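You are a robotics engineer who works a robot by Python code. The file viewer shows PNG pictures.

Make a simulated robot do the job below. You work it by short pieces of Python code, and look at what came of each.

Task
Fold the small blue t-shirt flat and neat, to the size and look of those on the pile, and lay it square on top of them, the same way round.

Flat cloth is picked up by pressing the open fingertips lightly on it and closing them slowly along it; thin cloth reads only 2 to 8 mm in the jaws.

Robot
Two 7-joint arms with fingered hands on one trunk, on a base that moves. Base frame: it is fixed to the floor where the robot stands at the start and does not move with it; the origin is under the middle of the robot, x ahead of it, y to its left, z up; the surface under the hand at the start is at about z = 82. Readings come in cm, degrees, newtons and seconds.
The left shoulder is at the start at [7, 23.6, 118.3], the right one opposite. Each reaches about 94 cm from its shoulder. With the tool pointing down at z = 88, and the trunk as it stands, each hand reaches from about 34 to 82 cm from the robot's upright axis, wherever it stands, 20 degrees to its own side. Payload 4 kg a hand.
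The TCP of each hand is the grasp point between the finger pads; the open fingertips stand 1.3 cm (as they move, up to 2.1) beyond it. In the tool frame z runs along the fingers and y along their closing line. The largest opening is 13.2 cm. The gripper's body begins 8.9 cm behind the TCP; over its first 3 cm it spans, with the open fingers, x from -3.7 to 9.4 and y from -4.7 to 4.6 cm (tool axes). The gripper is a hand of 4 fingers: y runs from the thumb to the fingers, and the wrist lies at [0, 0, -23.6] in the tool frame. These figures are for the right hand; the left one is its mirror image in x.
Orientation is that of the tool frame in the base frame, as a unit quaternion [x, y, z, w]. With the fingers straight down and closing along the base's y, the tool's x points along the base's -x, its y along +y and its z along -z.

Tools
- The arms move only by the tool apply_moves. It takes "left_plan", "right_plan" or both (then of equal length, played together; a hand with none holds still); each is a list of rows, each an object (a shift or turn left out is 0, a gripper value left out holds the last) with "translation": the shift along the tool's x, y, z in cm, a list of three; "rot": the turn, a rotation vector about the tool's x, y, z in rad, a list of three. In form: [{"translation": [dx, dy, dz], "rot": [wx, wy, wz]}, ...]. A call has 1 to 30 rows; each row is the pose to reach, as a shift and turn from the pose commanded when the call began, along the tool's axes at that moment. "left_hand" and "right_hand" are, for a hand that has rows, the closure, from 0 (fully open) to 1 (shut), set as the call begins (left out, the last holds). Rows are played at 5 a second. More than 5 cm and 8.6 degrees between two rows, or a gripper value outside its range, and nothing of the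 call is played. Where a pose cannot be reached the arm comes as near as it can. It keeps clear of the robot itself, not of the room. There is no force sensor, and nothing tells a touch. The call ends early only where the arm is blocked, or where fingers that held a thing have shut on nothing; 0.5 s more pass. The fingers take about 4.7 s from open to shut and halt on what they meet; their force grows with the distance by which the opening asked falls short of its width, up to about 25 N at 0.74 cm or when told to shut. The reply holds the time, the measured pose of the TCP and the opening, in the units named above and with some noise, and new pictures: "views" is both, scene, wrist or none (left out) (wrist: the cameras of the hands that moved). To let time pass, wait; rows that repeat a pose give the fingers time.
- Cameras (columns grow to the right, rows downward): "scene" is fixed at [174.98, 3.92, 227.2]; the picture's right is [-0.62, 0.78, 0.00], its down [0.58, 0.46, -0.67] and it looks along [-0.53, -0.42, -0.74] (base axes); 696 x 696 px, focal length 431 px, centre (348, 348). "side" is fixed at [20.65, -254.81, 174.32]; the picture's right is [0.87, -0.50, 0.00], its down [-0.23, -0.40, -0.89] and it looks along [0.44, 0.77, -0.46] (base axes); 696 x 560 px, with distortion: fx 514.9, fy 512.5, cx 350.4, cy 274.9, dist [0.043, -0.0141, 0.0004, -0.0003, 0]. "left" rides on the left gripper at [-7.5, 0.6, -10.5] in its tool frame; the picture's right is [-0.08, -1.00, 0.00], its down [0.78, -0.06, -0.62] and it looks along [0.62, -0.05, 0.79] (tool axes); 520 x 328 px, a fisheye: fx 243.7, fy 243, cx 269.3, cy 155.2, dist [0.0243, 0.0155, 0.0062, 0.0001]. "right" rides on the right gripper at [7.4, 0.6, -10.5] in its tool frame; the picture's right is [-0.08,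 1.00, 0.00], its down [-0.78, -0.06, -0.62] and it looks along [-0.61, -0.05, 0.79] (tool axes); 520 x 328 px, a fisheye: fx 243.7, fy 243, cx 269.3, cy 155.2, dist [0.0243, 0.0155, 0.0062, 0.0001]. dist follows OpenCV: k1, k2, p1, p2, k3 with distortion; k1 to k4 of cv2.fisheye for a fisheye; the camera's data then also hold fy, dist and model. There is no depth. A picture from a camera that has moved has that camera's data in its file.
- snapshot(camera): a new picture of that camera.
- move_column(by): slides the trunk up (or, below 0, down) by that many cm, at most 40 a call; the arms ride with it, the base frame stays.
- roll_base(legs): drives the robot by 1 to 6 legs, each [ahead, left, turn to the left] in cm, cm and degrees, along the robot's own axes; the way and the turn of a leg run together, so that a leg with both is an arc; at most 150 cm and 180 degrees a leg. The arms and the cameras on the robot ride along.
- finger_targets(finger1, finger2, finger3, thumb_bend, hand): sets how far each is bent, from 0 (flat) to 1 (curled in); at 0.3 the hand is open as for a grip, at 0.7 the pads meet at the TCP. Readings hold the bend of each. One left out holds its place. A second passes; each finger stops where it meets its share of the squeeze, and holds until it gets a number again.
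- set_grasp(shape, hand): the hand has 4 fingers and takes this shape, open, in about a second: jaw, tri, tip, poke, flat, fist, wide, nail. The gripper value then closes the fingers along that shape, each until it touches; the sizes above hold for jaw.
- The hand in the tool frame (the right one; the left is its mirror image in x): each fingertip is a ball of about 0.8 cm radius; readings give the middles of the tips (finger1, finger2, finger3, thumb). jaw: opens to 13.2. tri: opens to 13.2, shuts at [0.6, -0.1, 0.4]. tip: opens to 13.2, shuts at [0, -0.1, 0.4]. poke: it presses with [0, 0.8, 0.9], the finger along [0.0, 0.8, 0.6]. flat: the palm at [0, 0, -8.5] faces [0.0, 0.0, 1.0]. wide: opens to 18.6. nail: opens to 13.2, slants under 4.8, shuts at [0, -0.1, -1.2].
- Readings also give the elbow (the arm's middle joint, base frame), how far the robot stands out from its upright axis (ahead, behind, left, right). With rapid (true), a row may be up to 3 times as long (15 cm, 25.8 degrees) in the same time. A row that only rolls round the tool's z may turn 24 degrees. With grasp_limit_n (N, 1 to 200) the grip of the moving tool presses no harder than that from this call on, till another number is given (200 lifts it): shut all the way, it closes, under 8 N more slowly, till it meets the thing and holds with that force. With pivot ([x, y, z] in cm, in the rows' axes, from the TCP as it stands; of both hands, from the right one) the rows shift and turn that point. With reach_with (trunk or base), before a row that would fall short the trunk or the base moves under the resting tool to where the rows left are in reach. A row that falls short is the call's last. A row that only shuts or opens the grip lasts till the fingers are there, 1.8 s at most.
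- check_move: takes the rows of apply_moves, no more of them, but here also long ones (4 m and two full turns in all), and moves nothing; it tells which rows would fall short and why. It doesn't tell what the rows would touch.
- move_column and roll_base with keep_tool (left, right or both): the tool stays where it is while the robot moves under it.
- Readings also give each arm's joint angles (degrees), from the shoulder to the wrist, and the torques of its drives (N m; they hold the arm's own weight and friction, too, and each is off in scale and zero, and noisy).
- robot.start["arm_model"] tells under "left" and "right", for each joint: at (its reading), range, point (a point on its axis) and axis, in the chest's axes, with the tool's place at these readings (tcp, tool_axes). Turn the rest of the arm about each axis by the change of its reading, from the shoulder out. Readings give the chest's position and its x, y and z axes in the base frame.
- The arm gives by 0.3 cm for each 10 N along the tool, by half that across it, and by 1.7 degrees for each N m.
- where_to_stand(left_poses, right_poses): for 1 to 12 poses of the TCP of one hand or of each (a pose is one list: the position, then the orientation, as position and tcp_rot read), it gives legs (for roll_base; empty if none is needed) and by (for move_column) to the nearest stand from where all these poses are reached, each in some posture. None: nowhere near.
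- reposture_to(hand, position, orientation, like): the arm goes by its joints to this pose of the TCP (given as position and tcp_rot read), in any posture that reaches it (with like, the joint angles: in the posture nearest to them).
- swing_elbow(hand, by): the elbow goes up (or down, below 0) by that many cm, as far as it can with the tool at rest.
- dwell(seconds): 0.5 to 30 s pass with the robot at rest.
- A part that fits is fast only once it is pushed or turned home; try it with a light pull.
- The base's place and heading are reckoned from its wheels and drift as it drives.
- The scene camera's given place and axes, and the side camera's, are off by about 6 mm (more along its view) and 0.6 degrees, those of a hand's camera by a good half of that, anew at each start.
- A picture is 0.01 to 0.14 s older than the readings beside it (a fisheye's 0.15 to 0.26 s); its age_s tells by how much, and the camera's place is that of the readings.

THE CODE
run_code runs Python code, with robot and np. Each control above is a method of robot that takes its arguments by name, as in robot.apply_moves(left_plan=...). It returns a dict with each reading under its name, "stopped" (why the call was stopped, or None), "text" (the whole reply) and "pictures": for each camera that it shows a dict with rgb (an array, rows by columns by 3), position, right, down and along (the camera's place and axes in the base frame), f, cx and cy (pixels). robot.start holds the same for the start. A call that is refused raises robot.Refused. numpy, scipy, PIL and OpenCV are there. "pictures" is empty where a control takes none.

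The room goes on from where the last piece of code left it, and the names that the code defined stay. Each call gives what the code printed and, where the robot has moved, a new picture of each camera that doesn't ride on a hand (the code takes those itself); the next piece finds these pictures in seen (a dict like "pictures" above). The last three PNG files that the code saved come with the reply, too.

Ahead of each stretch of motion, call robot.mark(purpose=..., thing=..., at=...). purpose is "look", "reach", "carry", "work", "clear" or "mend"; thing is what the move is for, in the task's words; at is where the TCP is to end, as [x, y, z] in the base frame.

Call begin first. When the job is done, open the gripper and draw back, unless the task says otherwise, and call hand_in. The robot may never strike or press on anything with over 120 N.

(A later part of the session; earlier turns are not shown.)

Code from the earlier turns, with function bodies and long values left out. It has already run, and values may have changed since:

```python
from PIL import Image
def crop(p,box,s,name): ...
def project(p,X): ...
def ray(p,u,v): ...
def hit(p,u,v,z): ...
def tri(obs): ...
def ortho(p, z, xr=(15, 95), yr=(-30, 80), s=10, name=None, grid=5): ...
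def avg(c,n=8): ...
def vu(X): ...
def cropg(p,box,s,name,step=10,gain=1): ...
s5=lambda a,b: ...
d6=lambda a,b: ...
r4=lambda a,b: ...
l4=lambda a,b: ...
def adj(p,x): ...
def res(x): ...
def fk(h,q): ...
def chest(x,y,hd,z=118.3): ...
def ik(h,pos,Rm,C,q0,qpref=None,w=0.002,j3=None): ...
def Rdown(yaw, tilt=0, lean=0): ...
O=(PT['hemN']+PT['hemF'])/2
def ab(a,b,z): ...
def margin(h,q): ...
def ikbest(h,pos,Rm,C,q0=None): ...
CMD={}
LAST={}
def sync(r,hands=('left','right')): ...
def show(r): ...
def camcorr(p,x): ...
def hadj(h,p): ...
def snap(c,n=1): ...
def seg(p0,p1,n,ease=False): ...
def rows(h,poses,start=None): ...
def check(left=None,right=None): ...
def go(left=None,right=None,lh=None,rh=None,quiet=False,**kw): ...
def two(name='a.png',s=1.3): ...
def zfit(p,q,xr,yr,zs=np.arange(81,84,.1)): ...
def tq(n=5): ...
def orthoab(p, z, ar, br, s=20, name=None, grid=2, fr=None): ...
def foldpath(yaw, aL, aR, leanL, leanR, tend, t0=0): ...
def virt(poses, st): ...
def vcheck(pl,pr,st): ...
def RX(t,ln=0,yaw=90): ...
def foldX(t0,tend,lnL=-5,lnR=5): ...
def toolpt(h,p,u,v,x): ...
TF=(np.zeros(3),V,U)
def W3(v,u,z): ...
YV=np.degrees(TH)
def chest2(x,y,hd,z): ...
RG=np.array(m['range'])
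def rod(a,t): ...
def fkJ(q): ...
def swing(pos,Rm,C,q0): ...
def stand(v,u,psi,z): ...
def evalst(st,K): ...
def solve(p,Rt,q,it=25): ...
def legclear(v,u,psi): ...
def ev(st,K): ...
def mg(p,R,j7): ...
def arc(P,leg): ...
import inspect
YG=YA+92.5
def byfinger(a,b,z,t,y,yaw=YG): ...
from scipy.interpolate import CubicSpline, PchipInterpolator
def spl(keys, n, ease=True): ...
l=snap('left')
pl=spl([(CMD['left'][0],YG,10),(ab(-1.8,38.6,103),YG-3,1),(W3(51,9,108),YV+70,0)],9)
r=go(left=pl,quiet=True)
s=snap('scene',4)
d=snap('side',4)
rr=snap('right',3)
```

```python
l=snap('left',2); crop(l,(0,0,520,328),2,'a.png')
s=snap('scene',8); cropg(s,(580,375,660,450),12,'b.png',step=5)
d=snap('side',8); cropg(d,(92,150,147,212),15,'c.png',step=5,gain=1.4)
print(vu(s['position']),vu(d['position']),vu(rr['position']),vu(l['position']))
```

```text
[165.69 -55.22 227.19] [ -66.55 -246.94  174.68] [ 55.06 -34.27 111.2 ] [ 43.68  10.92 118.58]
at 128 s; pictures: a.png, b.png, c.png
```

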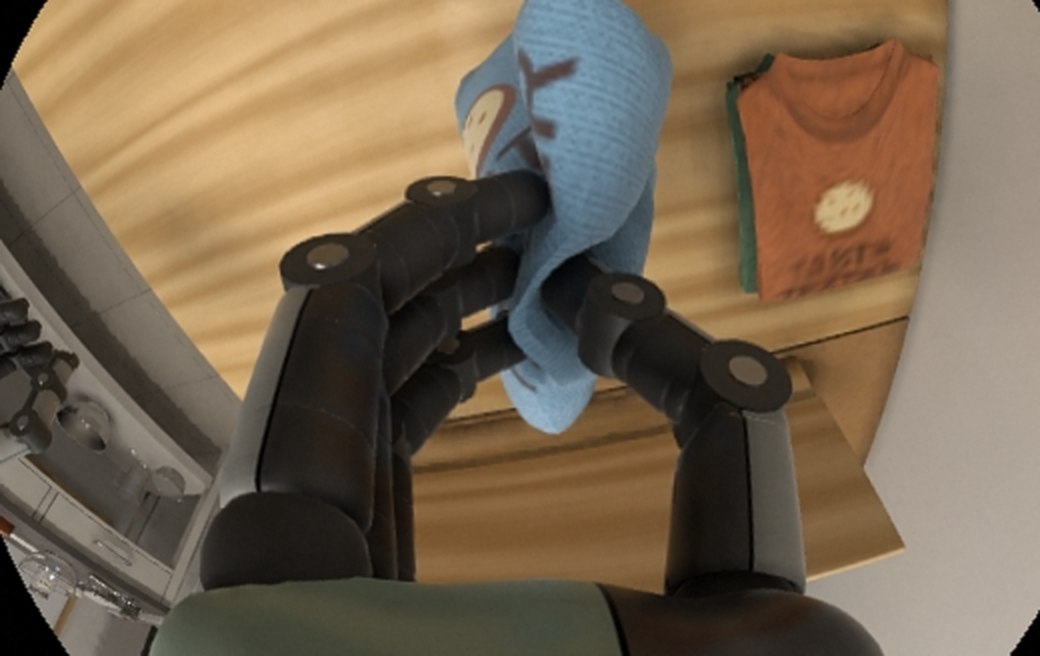

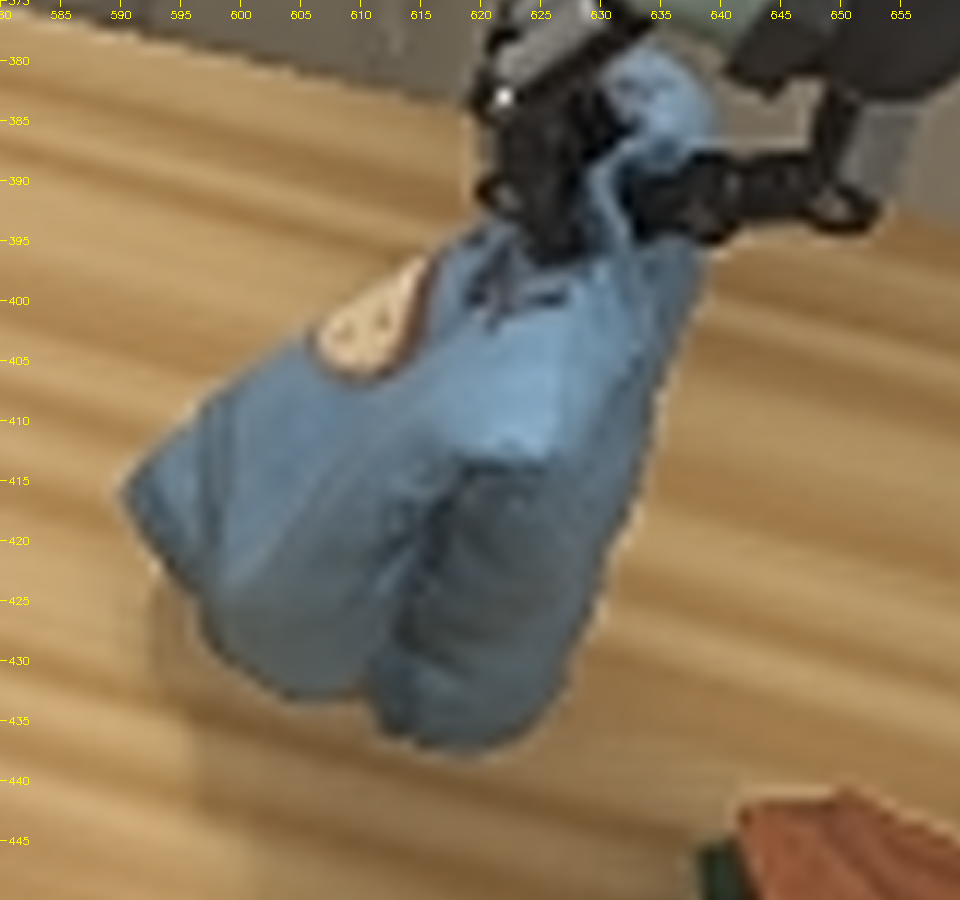

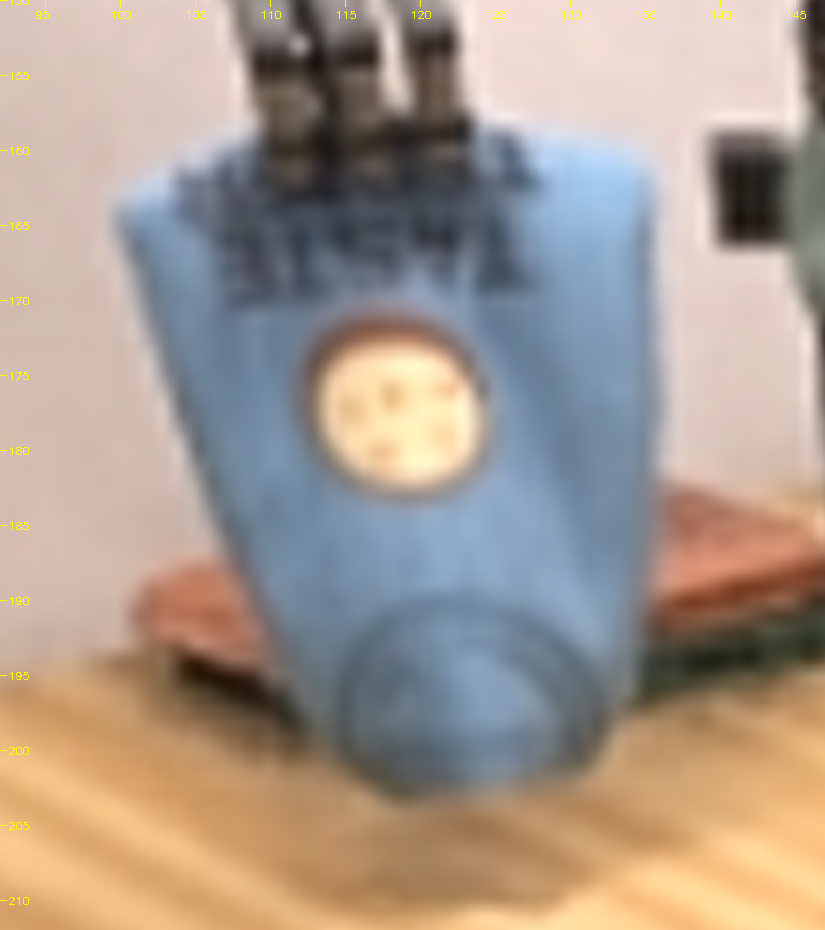

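```python
P,R=CMD['left']
def tl_(X): return np.round(R.T@(X-P),1)
for nm,o in dict(collar=[(s,590,416.5),(d,120,203)],far=[(s,623,412),(d,135,162)],near=[(s,635,380),(d,100.5,164)],cookie=[(s,611,402),(d,118.5,177),(rr,30+385/4.5,80+568/4.5)],neckfar=[(s,597,425),(d,130,201),(rr,30+510/4.5,80+260/4.5)]).items():
    X,e=tri(o); print(nm,vu(X),'tool',tl_(X),e)
for z in (88,89,90,91):
    print(z,[tl_(hit(s,*q,z)) for q in [(620,438),(627,433),(611,433),(605,433)]])
print(project(s,P),project(d,P))
orthoab(l,85.5,(46,78),(16,46),26,'a.png',fr=TF)
```

```text
collar [47.43  4.81 86.57] tool [-1.9  5.2 21.4] [array([ 2.3, -2. ]), array([2.1, 1.4])]
far [ 59.24   6.41 105.75] tool [ 8.6 -0.4  2.2] [array([-0.1,  0.1]), array([-0.1, -0.1])]
near [ 44.17  11.09 106.84] tool [-7.1  0.4  1.2] [array([ 0., -0.]), array([-0.,  0.])]
cookie [ 49.74   6.27 100.07] tool [-0.3  3.   7.9] [array([ 1.7, -2.2]), array([ 0.9, -0.1]), array([ 1.5, -4.4])]
neckfar [52.66  6.21 87.23] tool [ 2.5  2.1 20.8] [array([0.5, 0.6]), array([ 0.2, -1. ]), array([ 3.3, -0.4])]
88 [array([ 3.5, -6. , 20. ]), array([-0.4, -7.4, 20. ]), array([ 3.3, -2.8, 20. ]), array([ 4.7, -1. , 20. ])]
89 [array([ 4.4, -5.8, 19. ]), array([ 0.6, -7.2, 19. ]), array([ 4.2, -2.6, 19. ]), array([ 5.6, -0.9, 19. ])]
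90 [array([ 5.3, -5.6, 18. ]), array([ 1.5, -7. , 18. ]), array([ 5.2, -2.4, 18. ]), array([ 6.5, -0.7, 18. ])]
91 [array([ 6.2, -5.4, 17. ]), array([ 2.4, -6.8, 17. ]), array([ 6.1, -2.2, 17. ]), array([ 7.4, -0.5, 17. ])]
[632.13 391.28] [115.62 159.77]
at 128 s; pictures: a.png
```

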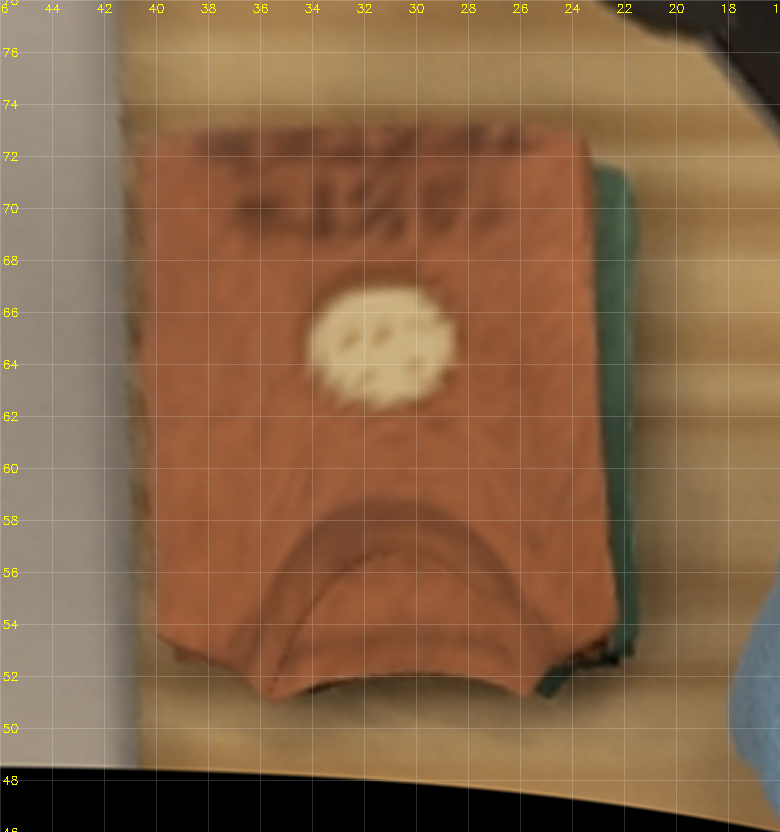

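```python
print({k:v for k,v in LAST.items() if 'chest' in k or 'base' in k})
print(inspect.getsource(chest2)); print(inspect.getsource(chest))
Cn=chest(LAST) 
q0=np.array(LAST['left_joint angles'])
def sw(p,R):
    Rc,tc=Cn;pp=Rc.T@(p-tc);Rt=Rc.T@R
    q,ps,J,ok=solve(pp,Rt,np.array([100,45,-122,100,-65,0,-20.]),60)
    if not ok: return 'no ik'
    out=[]
    for sg in(1,-1):
        qq=q.copy();JJ=J;p2=ps;prev=None
        for k in range(20):
            mg=np.minimum(qq-RG[:,0],RG[:,1]-qq).min()
            if mg>0: out.append((vu(Rc@p2[3]+tc)[1],mg))
            n=np.linalg.svd(JJ)[2][-1]
            n=n*(sg*np.sign(n[0]+1e-9) if prev is None else np.sign(n@prev));prev=n
            qq,p2,JJ,ok=solve(pp,Rt,qq+6*n,5)
            if not ok: break
    if not out: return 'limits'
    return f"u {min(x[0] for x in out):.0f}..{max(x[0] for x in out):.0f} mg {max(x[1] for x in out):.0f}"
for v,z in [(46.5,107),(47,103.6),(53,104.5),(60,103),(66,99),(70,94),(72,89.5),(75,89.5)]:
    print(v,z,[ (t,sw(W3(v,31,z),Rdown(YV+2,t))) for t in (10,0,-10,-20,-30)])
```

```text
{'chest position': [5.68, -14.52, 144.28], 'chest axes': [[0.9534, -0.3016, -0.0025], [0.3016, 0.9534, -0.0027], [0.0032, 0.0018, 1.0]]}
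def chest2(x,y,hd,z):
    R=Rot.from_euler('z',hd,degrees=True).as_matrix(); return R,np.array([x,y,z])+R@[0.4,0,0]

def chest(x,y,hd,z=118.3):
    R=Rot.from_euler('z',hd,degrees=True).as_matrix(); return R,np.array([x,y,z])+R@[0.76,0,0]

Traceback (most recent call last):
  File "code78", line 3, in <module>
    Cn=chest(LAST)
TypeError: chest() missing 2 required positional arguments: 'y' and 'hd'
at 128 s; pictures: none, as the robot has not moved
```

```python
Cn=(np.array(LAST['chest axes']).T,np.array(LAST['chest position']))
q0=np.array(LAST['left_joint angles'])
p_,R_,ps_,J_=fkJ(q0); print(Cn[0]@p_+Cn[1],LAST['left_position'],Cn[0]@ps_[3]+Cn[1],LAST['left_elbow'])
def sw(p,R):
    Rc,tc=Cn;pp=Rc.T@(p-tc);Rt=Rc.T@R
    q,ps,J,ok=solve(pp,Rt,np.array([100,45,-122,100,-65,0,-20.]),60)
    if not ok: return 'no ik'
    out=[]
    for sg in(1,-1):
        qq=q.copy();JJ=J;p2=ps;prev=None
        for k in range(20):
            mg=np.minimum(qq-RG[:,0],RG[:,1]-qq).min()
            if mg>0: out.append((vu(Rc@p2[3]+tc)[1],mg))
            n=np.linalg.svd(JJ)[2][-1]
            n=n*(sg*np.sign(n[0]+1e-9) if prev is None else np.sign(n@prev));prev=n
            qq,p2,JJ,ok=solve(pp,Rt,qq+6*n,5)
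            if not ok: break
    if not out: return 'limits'
    return f"u {min(x[0] for x in out):.0f}..{max(x[0] for x in out):.0f} mg {max(x[1] for x in out):.0f}"
for v,z in [(46.5,107),(47,103.6),(53,104.5),(60,103),(66,99),(70,94),(72,89.5),(75,89.5)]:
    print(v,z,[ (t,sw(W3(v,31,z),Rdown(YV+2,t))) for t in (10,0,-10,-20,-30)])
```

```text
[ 44.7   25.62 108.23] [44.94, 25.59, 108.12] [ 21.72  40.62 146.32] [21.61, 40.3, 146.49]
46.5 107 [(10, 'u 28..33 mg 13'), (0, 'u 28..34 mg 17'), (-10, 'u 27..34 mg 24'), (-20, 'u 27..32 mg 30'), (-30, 'u 27..29 mg 11')]
47 103.6 [(10, 'u 28..34 mg 20'), (0, 'u 28..34 mg 23'), (-10, 'u 27..33 mg 28'), (-20, 'u 27..32 mg 33'), (-30, 'u 27..29 mg 13')]
53 104.5 [(10, 'u 28..34 mg 23'), (0, 'u 28..33 mg 27'), (-10, 'u 28..32 mg 33'), (-20, 'u 27..29 mg 18'), (-30, 'limits')]
60 103 [(10, 'u 28..33 mg 32'), (0, 'u 28..31 mg 37'), (-10, 'u 27..29 mg 22'), (-20, 'u 23..23 mg 1'), (-30, 'limits')]
66 99 [(10, 'u 27..31 mg 44'), (0, 'u 26..28 mg 33'), (-10, 'u 21..22 mg 16'), (-20, 'limits'), (-30, 'limits')]
70 94 [(10, 'u 25..26 mg 51'), (0, 'u 21..22 mg 34'), (-10, 'u 12..16 mg 13'), (-20, 'no ik'), (-30, 'no ik')]
72 89.5 [(10, 'u 22..23 mg 49'), (0, 'u 12..18 mg 28'), (-10, 'no ik'), (-20, 'no ik'), (-30, 'no ik')]
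75 89.5 [(10, 'u 19..20 mg 37'), (0, 'u 14..16 mg 10'), (-10, 'no ik'), (-20, 'no ik'), (-30, 'no ik')]
at 128 s; pictures: none, as the robot has not moved
```

```python
pl=spl([(CMD['left'][0],YV+70,0),(W3(50.5,16.5,109),YV+44,0),(W3(49,25,108.8),YV+18,-4),(W3(48,31,107.8),YV+2,-10)],16)
c=check(left=pl)
if 'every row is in reach' in c['text']:
    robot.mark(purpose='carry',thing='small blue t-shirt',at=list(W3(71.5,31.4,89.5)))
    r=go(left=pl,quiet=True); print(r['left_opening'],r['left_fingertips'],vu(np.array(r['left_elbow'])),r['left_joint angles'])
    s=snap('scene',4); cropg(s,(606,380,696,490),8,'a.png')
    d=snap('side',6); cropg(d,(70,130,150,210),11,'b.png',gain=1.4)
    rr=snap('right',3); l=snap('left'); 
    im=Image.new('RGB',(1500,760)); im.paste(Image.fromarray(rr['rgb']).crop((60,90,210,280)).resize((600,760),Image.LANCZOS),(0,0)); im.paste(Image.fromarray(l['rgb']).crop((70,0,458,328)).resize((900,760),Image.LANCZOS),(600,0)); im.save('c.png')
```

```text
every row is in reach
left fingertips at the last pose, as now bent (base frame): [[33.1, 47.2, 107.6], [33.5, 44.8, 107.6], [34.8, 42.9, 107.6], [35.4, 45.6, 107.6]]
left err [-0.07 -0.05  0.13] [-0.17 -0.29  0.08]
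0.41 [[-2.36, 0.65, 0.38], [0.03, 1.11, 0.5], [2.32, 0.75, 0.46], [0.04, -0.9, 0.28]] [ 28.03  31.4  153.6 ] [54.8, 122.7, -90.0, 102.2, -65.7, 15.2, -69.8]
at 132 s; pictures: scene, side, a.png, b.png, c.png
```

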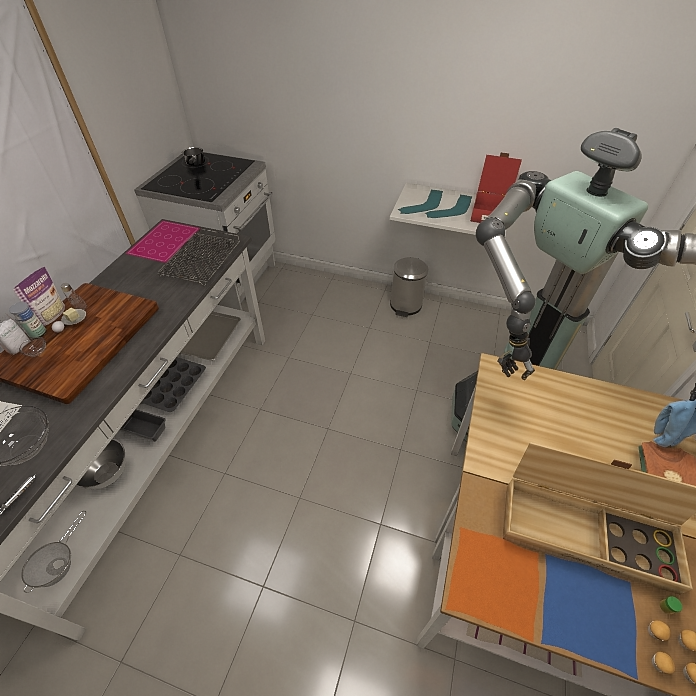

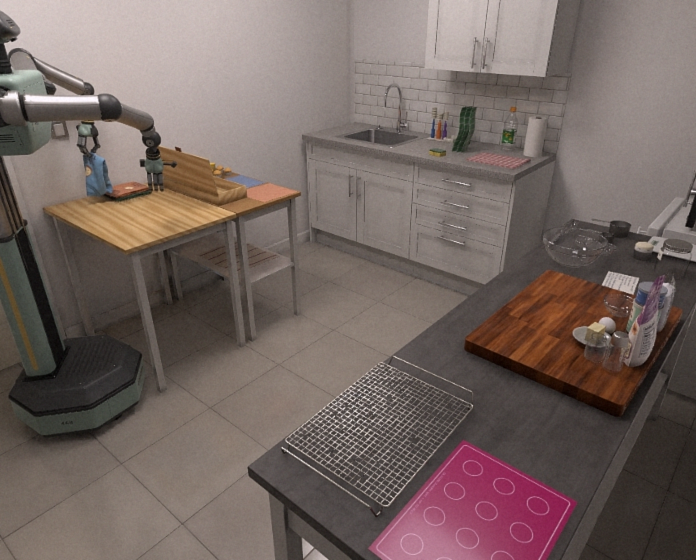

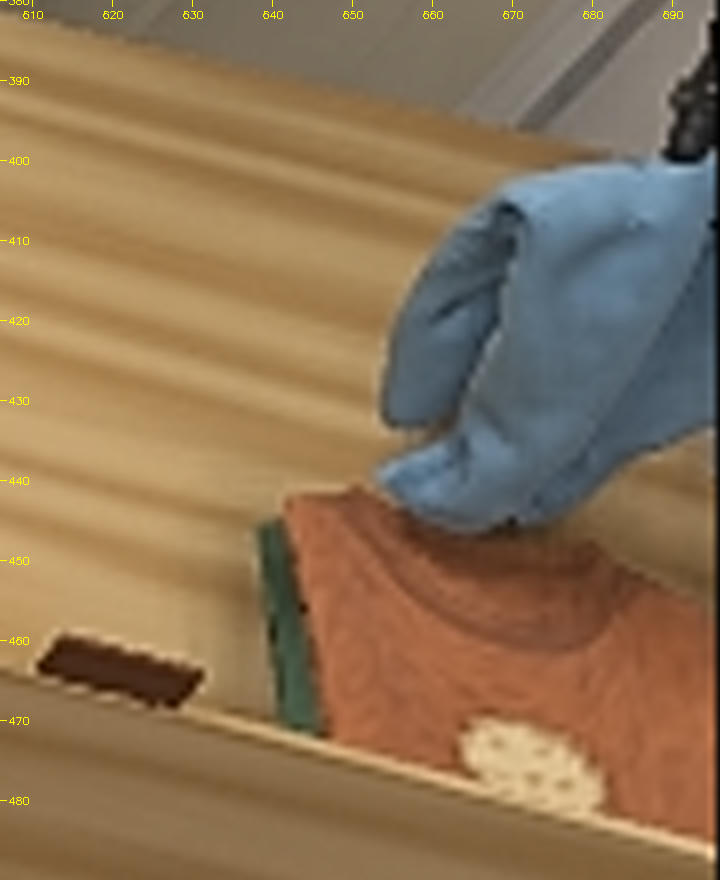

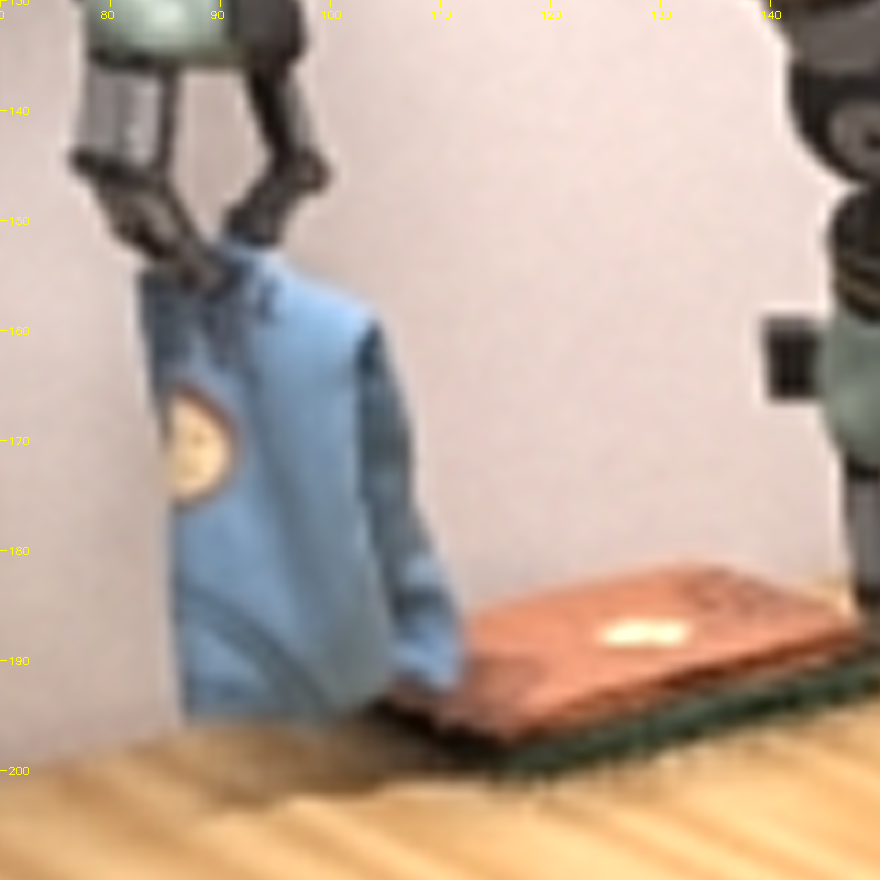

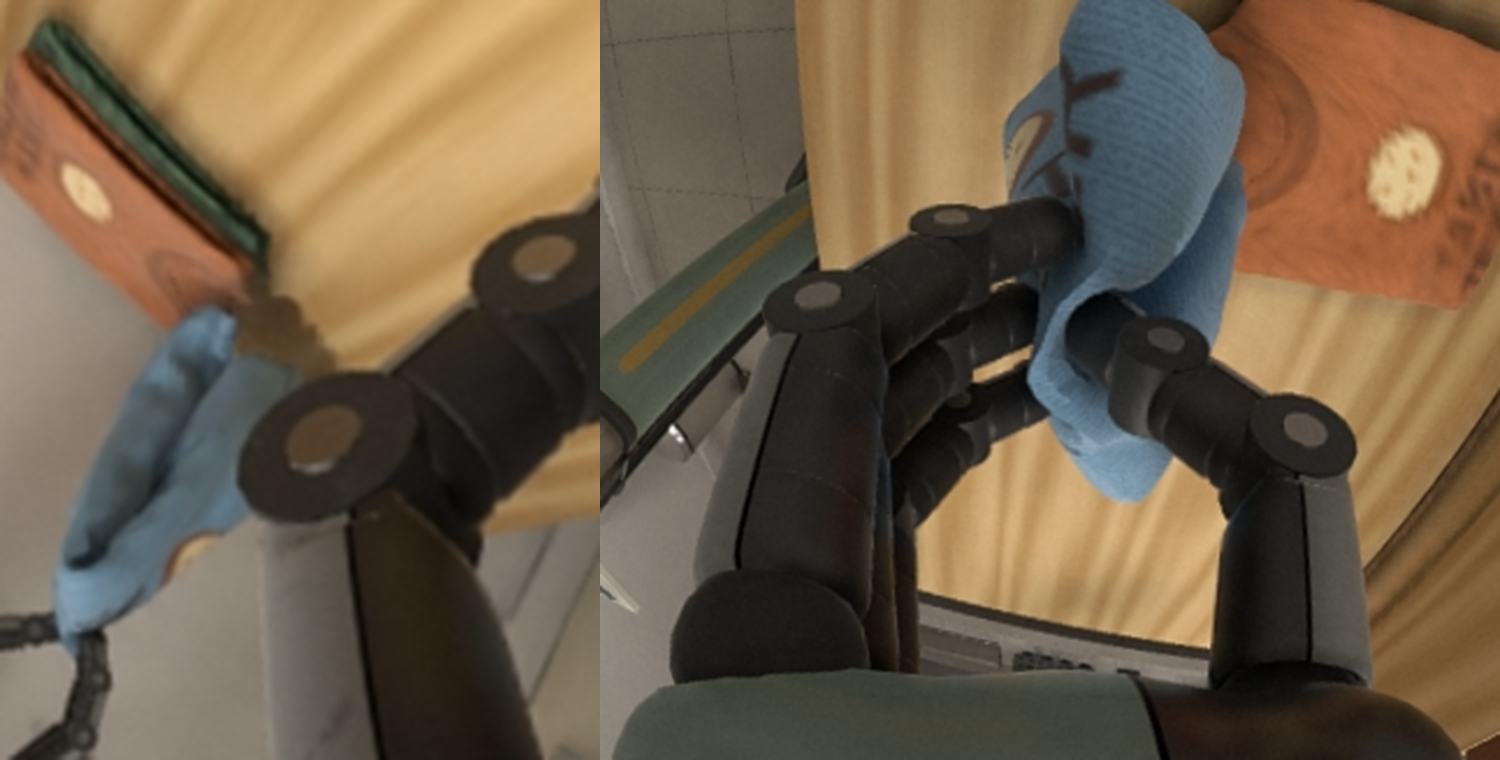

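```python
P,R=CMD['left']
for nm,o in dict(hemcorner=[(s,653,439),(rr,117,168)],hemcorner2=[(s,653,439),(d,108,193)],bulge=[(s,665,446),(d,112,191)],bulge2=[(s,662,445),(rr,108,168)],shoulder=[(s,656,433),(d,105,192)],shoulder2=[(s,656,433),(rr,120,179)],topR=[(s,670,405),(d,104,159)],topR2=[(s,670,405),(rr,78,233)]).items():
    X,e=tri(o); print(nm,vu(X),e)
for z in (86,87,88,89,90):
    print(z,[np.round(vu(hit(s,*q,z))[:2],1) for q in [(653,439),(665,447),(675,444),(686,437),(695,433)]])
cropg(rr,(70,140,150,240),9,'a.png',gain=1.3)
print(project(d,P),project(rr,P))
```

```text
hemcorner [52.49 25.04 88.09] [array([ 0.5, -0.8]), array([-0. , -1.4])]
hemcorner2 [51.3  26.01 86.73] [array([ 1. , -0.9]), array([0.8, 0.6])]
bulge [54.26 28.86 87.07] [array([-0.8,  0.6]), array([-0.6, -0.4])]
bulge2 [54.28 27.66 88.57] [array([ 0.8, -1.3]), array([-0.1, -2.2])]
shoulder [49.66 26.3  87.93] [array([ 0., -0.]), array([0., 0.])]
shoulder2 [50.26 25.73 89.38] [array([ 0.6, -1.2]), array([-0.1, -2. ])]
topR [ 51.14  21.76 106.07] [array([ 0.3, -0.3]), array([0.2, 0.2])]
topR2 [ 51.    21.66 106.32] [array([ 0.3, -1.1]), array([-0.3, -1.8])]
86 [array([51.2, 26. ]), array([53.5, 29.8]), array([50.9, 33.4]), array([46.4, 37.8]), array([43.4, 41.3])]
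87 [array([52. , 25.4]), array([54.3, 29.2]), array([51.7, 32.8]), array([47.2, 37.1]), array([44.2, 40.6])]
88 [array([52.9, 24.9]), array([55.1, 28.6]), array([52.6, 32.2]), array([48. , 36.5]), array([45.1, 39.9])]
89 [array([53.7, 24.3]), array([55.9, 27.9]), array([53.4, 31.5]), array([48.9, 35.8]), array([46. , 39.3])]
90 [array([54.5, 23.7]), array([56.7, 27.3]), array([54.2, 30.9]), array([49.7, 35.2]), array([46.8, 38.6])]
[ 88.69 153.96] [ 80.21 244.84]
at 132 s; pictures: a.png
```

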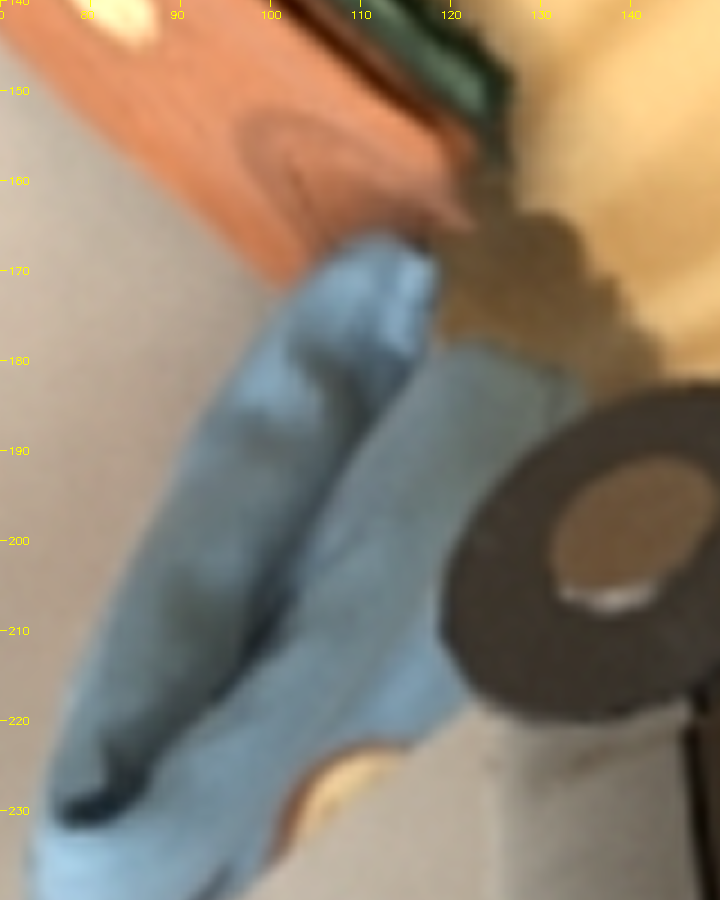

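```python
def views():
    global s,d,rr,l
    s=snap('scene',4); d=snap('side',6); rr=snap('right',3); l=snap('left')
    im=Image.new('RGB',(1600,700))
    im.paste(Image.fromarray(s['rgb']).crop((616,400,696,500)).resize((560,700),Image.LANCZOS),(0,0))
    im.paste(Image.fromarray(np.clip(d['rgb']*1.35,0,255).astype(np.uint8)).crop((80,140,160,210)).resize((800,700),Image.LANCZOS).crop((0,0,800,700)),(560,0)); im=im.crop((0,0,1360,700)); im.save('a.png')
    crop(rr,(40,80,170,240),6,'b.png'); crop(l,(0,0,520,328),2.2,'c.png')
pl=spl([(CMD['left'][0],YV+2,-10),(W3(48.8,31.1,105.8),YV+2,-11),(W3(53,31.2,105.1),YV+2,-12),(W3(58,31.3,103.8),YV+2,-11),(W3(61,31.3,102),YV+2,-9)],12)
c=check(left=pl)
if 'every row is in reach' in c['text']:
    r=go(left=pl,quiet=True); print(r['left_opening'],vu(np.array(r['left_elbow'])),r['left_joint angles'],r['chest position'])
    views()
```

```text
every row is in reach
left fingertips at the last pose, as now bent (base frame): [[45.2, 51.9, 101.9], [45.7, 49.6, 101.8], [46.9, 47.6, 101.9], [47.6, 50.3, 101.8]]
left err [-0.05 -0.    0.14] [ 0.29  0.06 -0.22]
0.41 [ 39.57  27.48 146.  ] [50.5, 98.8, -84.5, 70.0, -68.5, 18.0, -77.6] [5.74, -14.44, 144.33]
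at 136 s; pictures: scene, side, a.png, b.png, c.png
```

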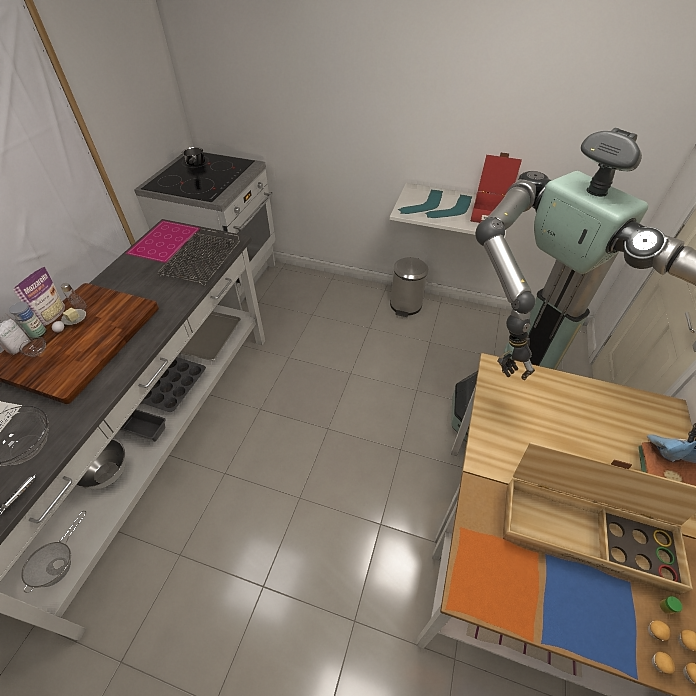

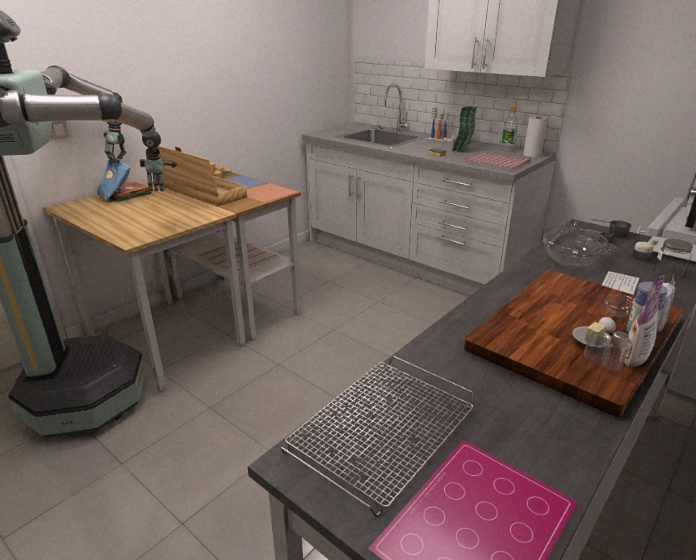

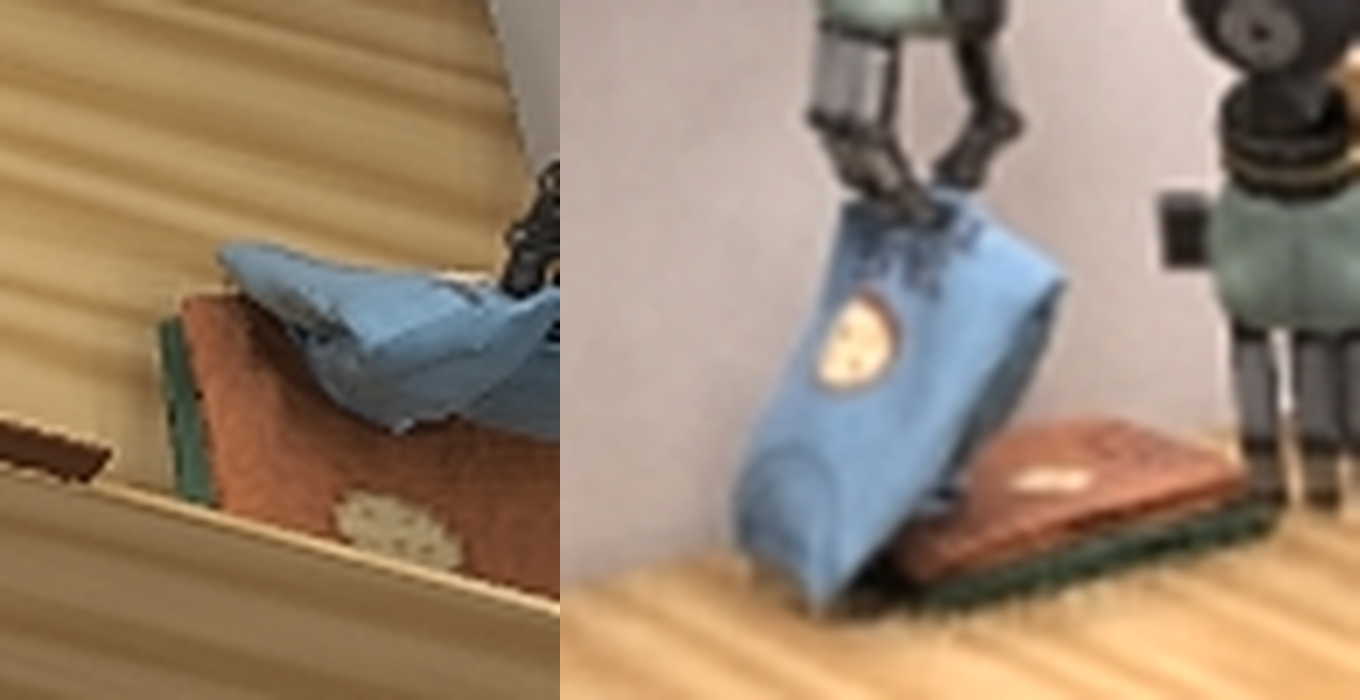

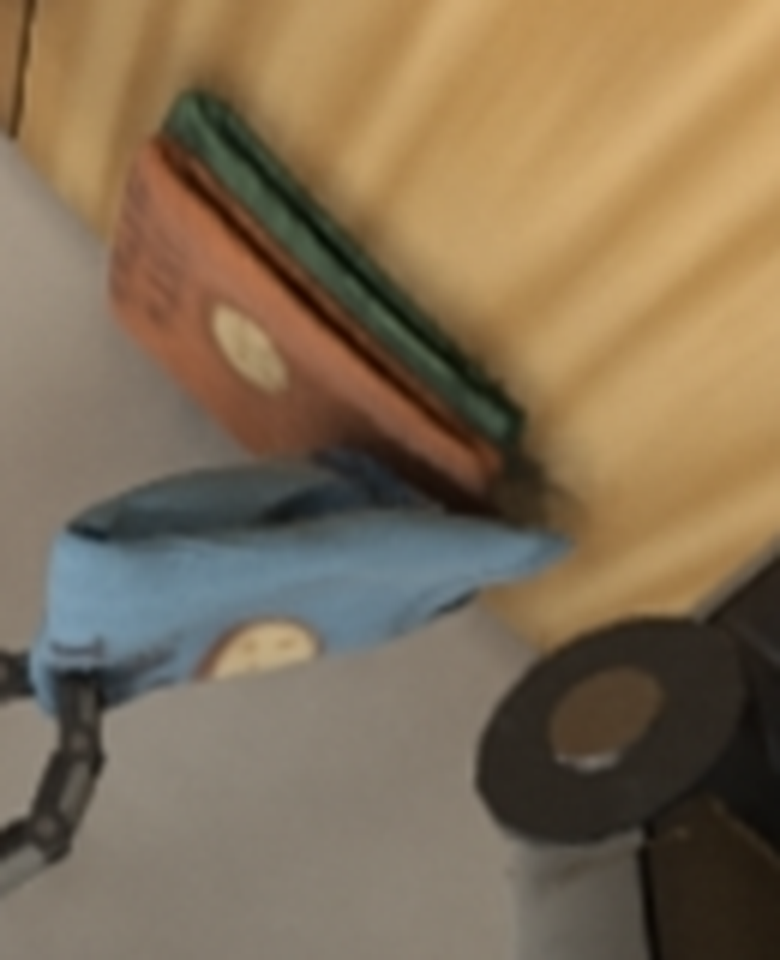

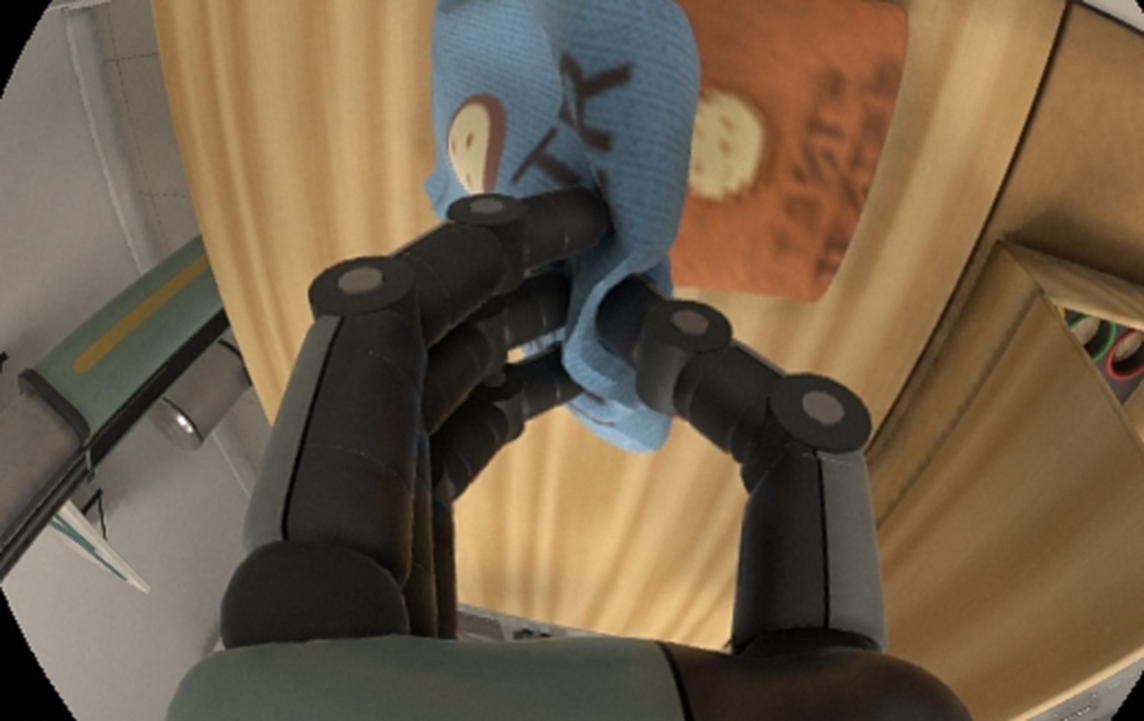

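```python
pl=spl([(CMD['left'][0],YV+2,-9),(W3(65,31.4,98.8),YV+2,-5),(W3(68.3,31.4,94.7),YV+2,0)],7)
c=check(left=pl)
if 'every row is in reach' in c['text']:
    r=go(left=pl,quiet=True); print(r['left_opening'],vu(np.array(r['left_elbow'])),r['left_joint angles'],r['chest position'])
    views()
```

```text
every row is in reach
left fingertips at the last pose, as now bent (base frame): [[52.1, 54.5, 94.5], [52.6, 52.2, 94.4], [53.8, 50.2, 94.5], [54.5, 52.9, 94.7]]
left err [0.   0.   0.15] [-0.09  0.06  0.06]
0.37 [ 43.59  24.13 140.91] [45.1, 86.8, -87.4, 53.9, -52.3, 21.4, -76.3] [5.77, -14.45, 144.33]
at 137 s; pictures: scene, side, a.png, b.png, c.png
```

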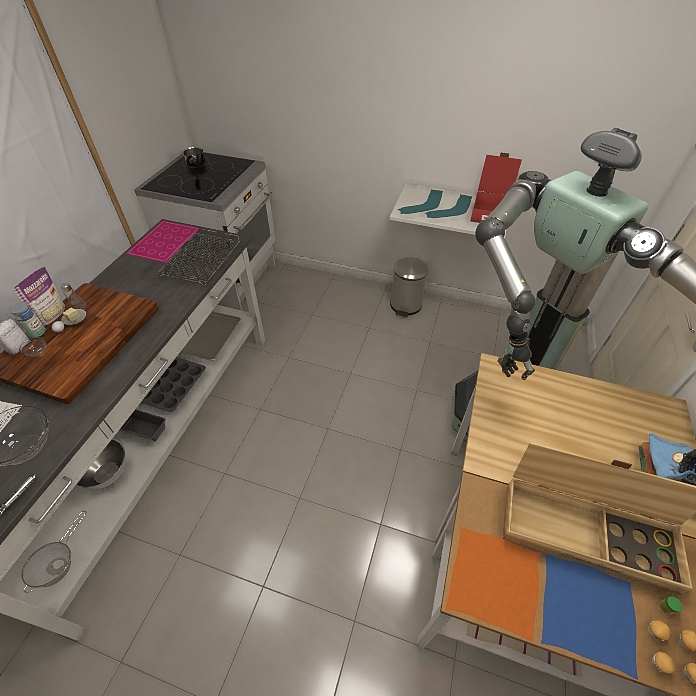

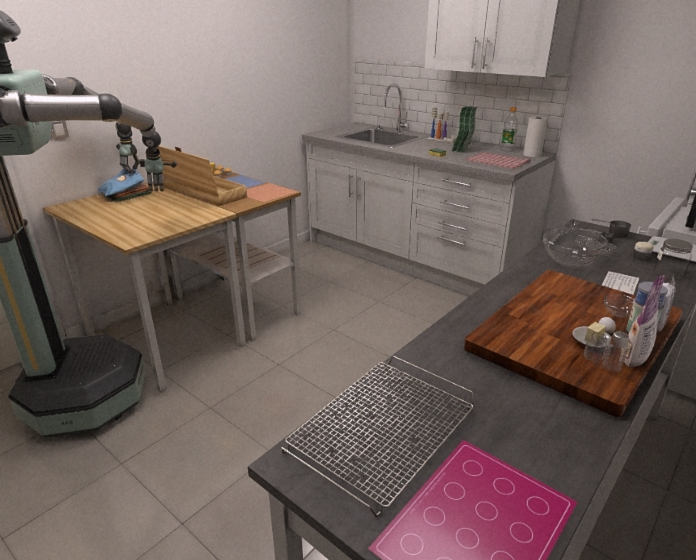

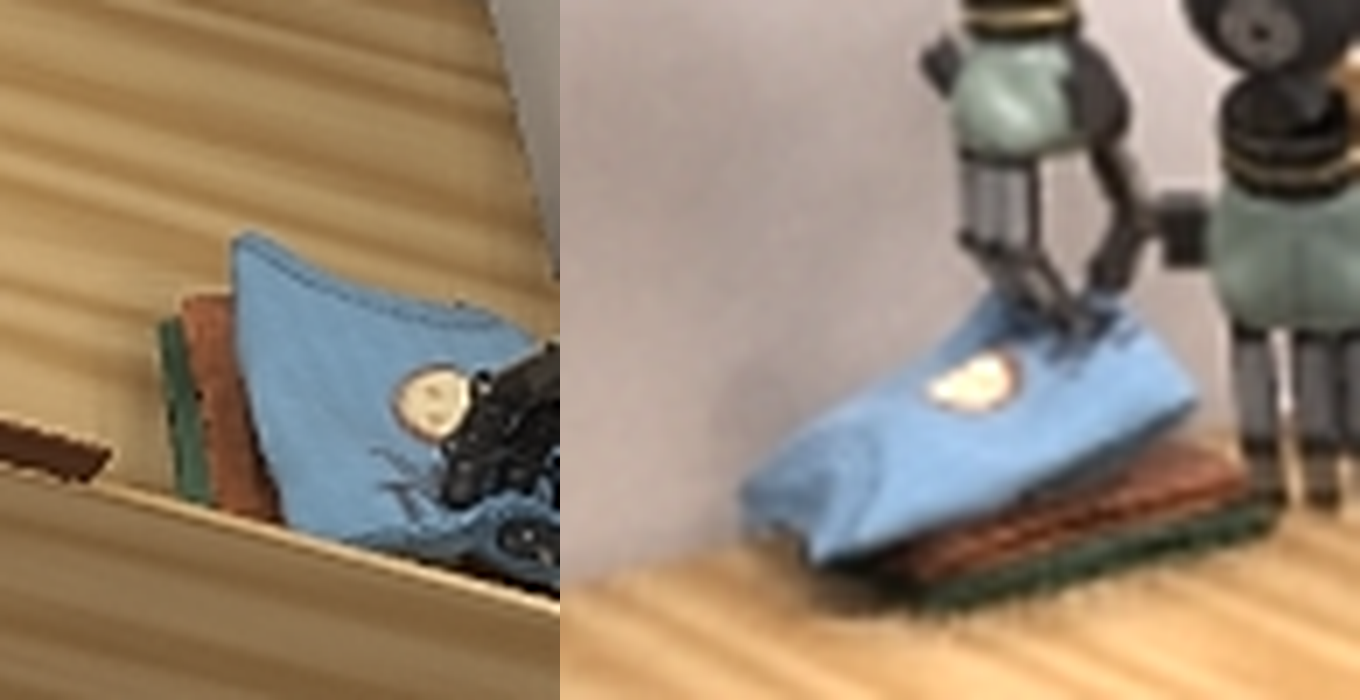

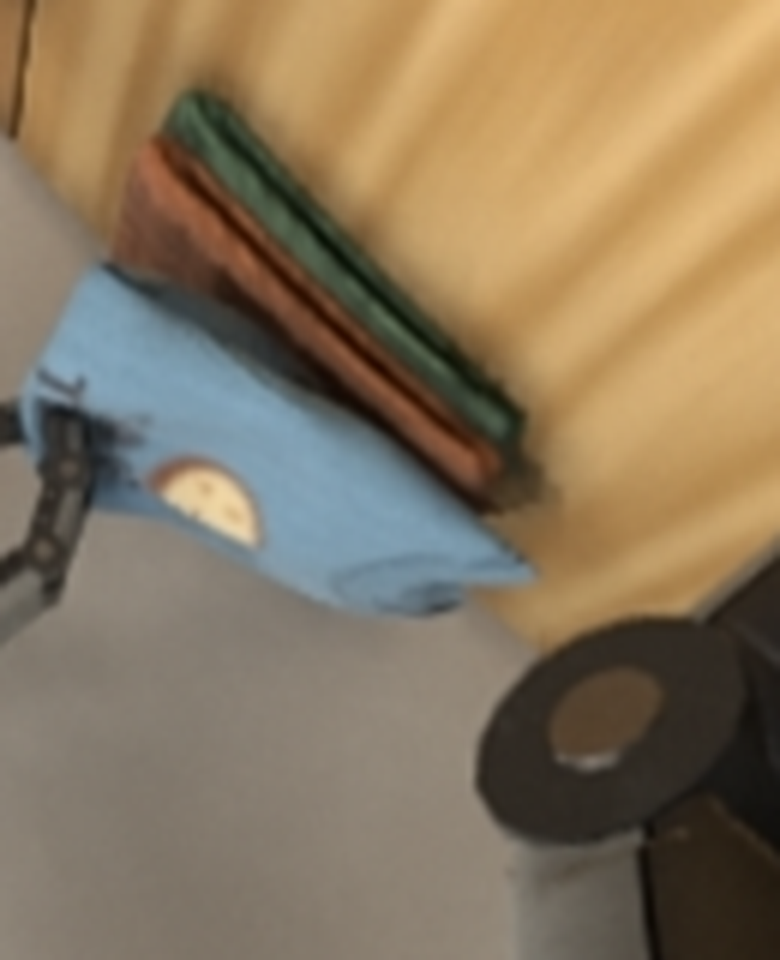

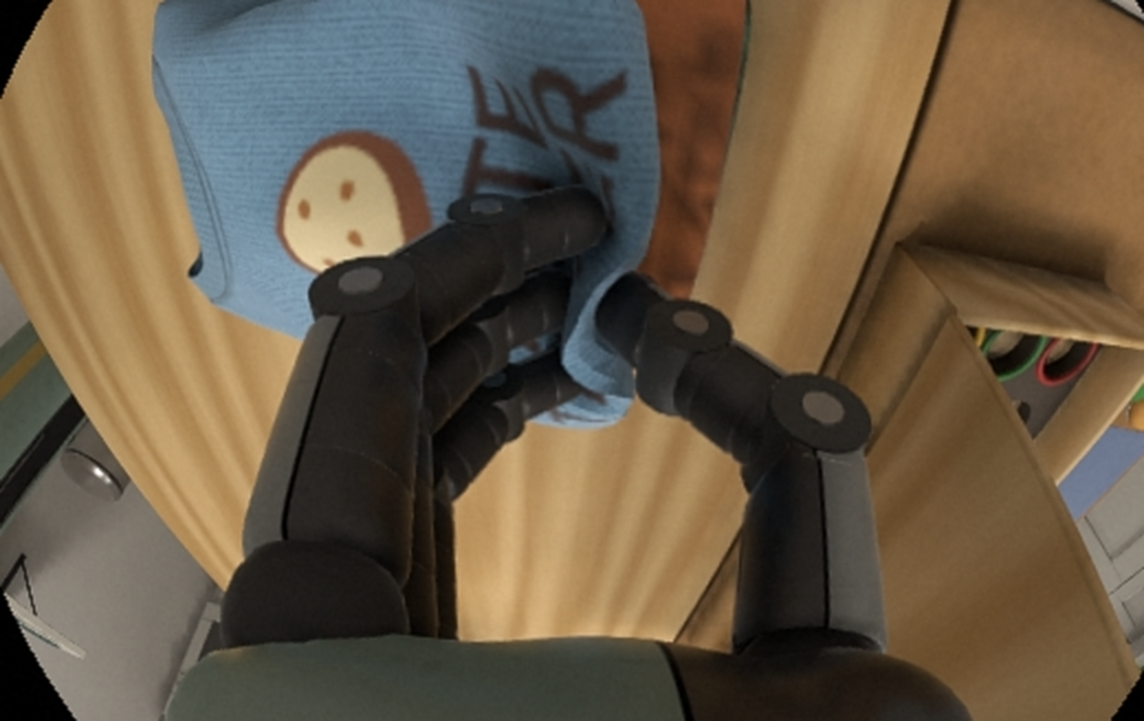

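```python
for nm,o in dict(neckR=[(s,651,433),(d,106,196),(rr,129,176)],neckR2=[(s,651,433),(rr,129,176)],neckL=[(s,682,443),(d,98.5,190)],cookie=[(s,679,458),(d,121.5,178.3),(rr,74.5,164)],noseR=[(d,143.5,180),(rr,56.5,124)]).items():
    X,e=tri(o); print(nm,vu(X),e)
im1=orthoab(s,89,(42,78),(16,46),22,fr=TF); im2=orthoab(l,90,(42,78),(16,46),22,fr=TF)
Image.fromarray(np.hstack([im1,im2])).save('a.png')
cropg(rr,(50,90,140,190),10,'b.png',gain=1.9)
```

```text
neckR [48.98 25.29 86.78] [array([ 0.2, -0.7]), array([-0.8, -1.2]), array([ 1.2, -3.6])]
neckR2 [49.04 25.22 87.31] [array([ 0.7, -1.3]), array([-0.1, -2.3])]
neckL [50.38 35.37 86.93] [array([ 0.1, -0.1]), array([0., 0.])]
cookie [61.39 29.89 92.66] [array([ 0.5, -1.1]), array([-0.5, -0.9]), array([ 1. , -3.5])]
noseR [69.36 21.5  91.63] [array([-0.5, -1. ]), array([ 1.6, -2.1])]
at 137 s; pictures: a.png, b.png
```

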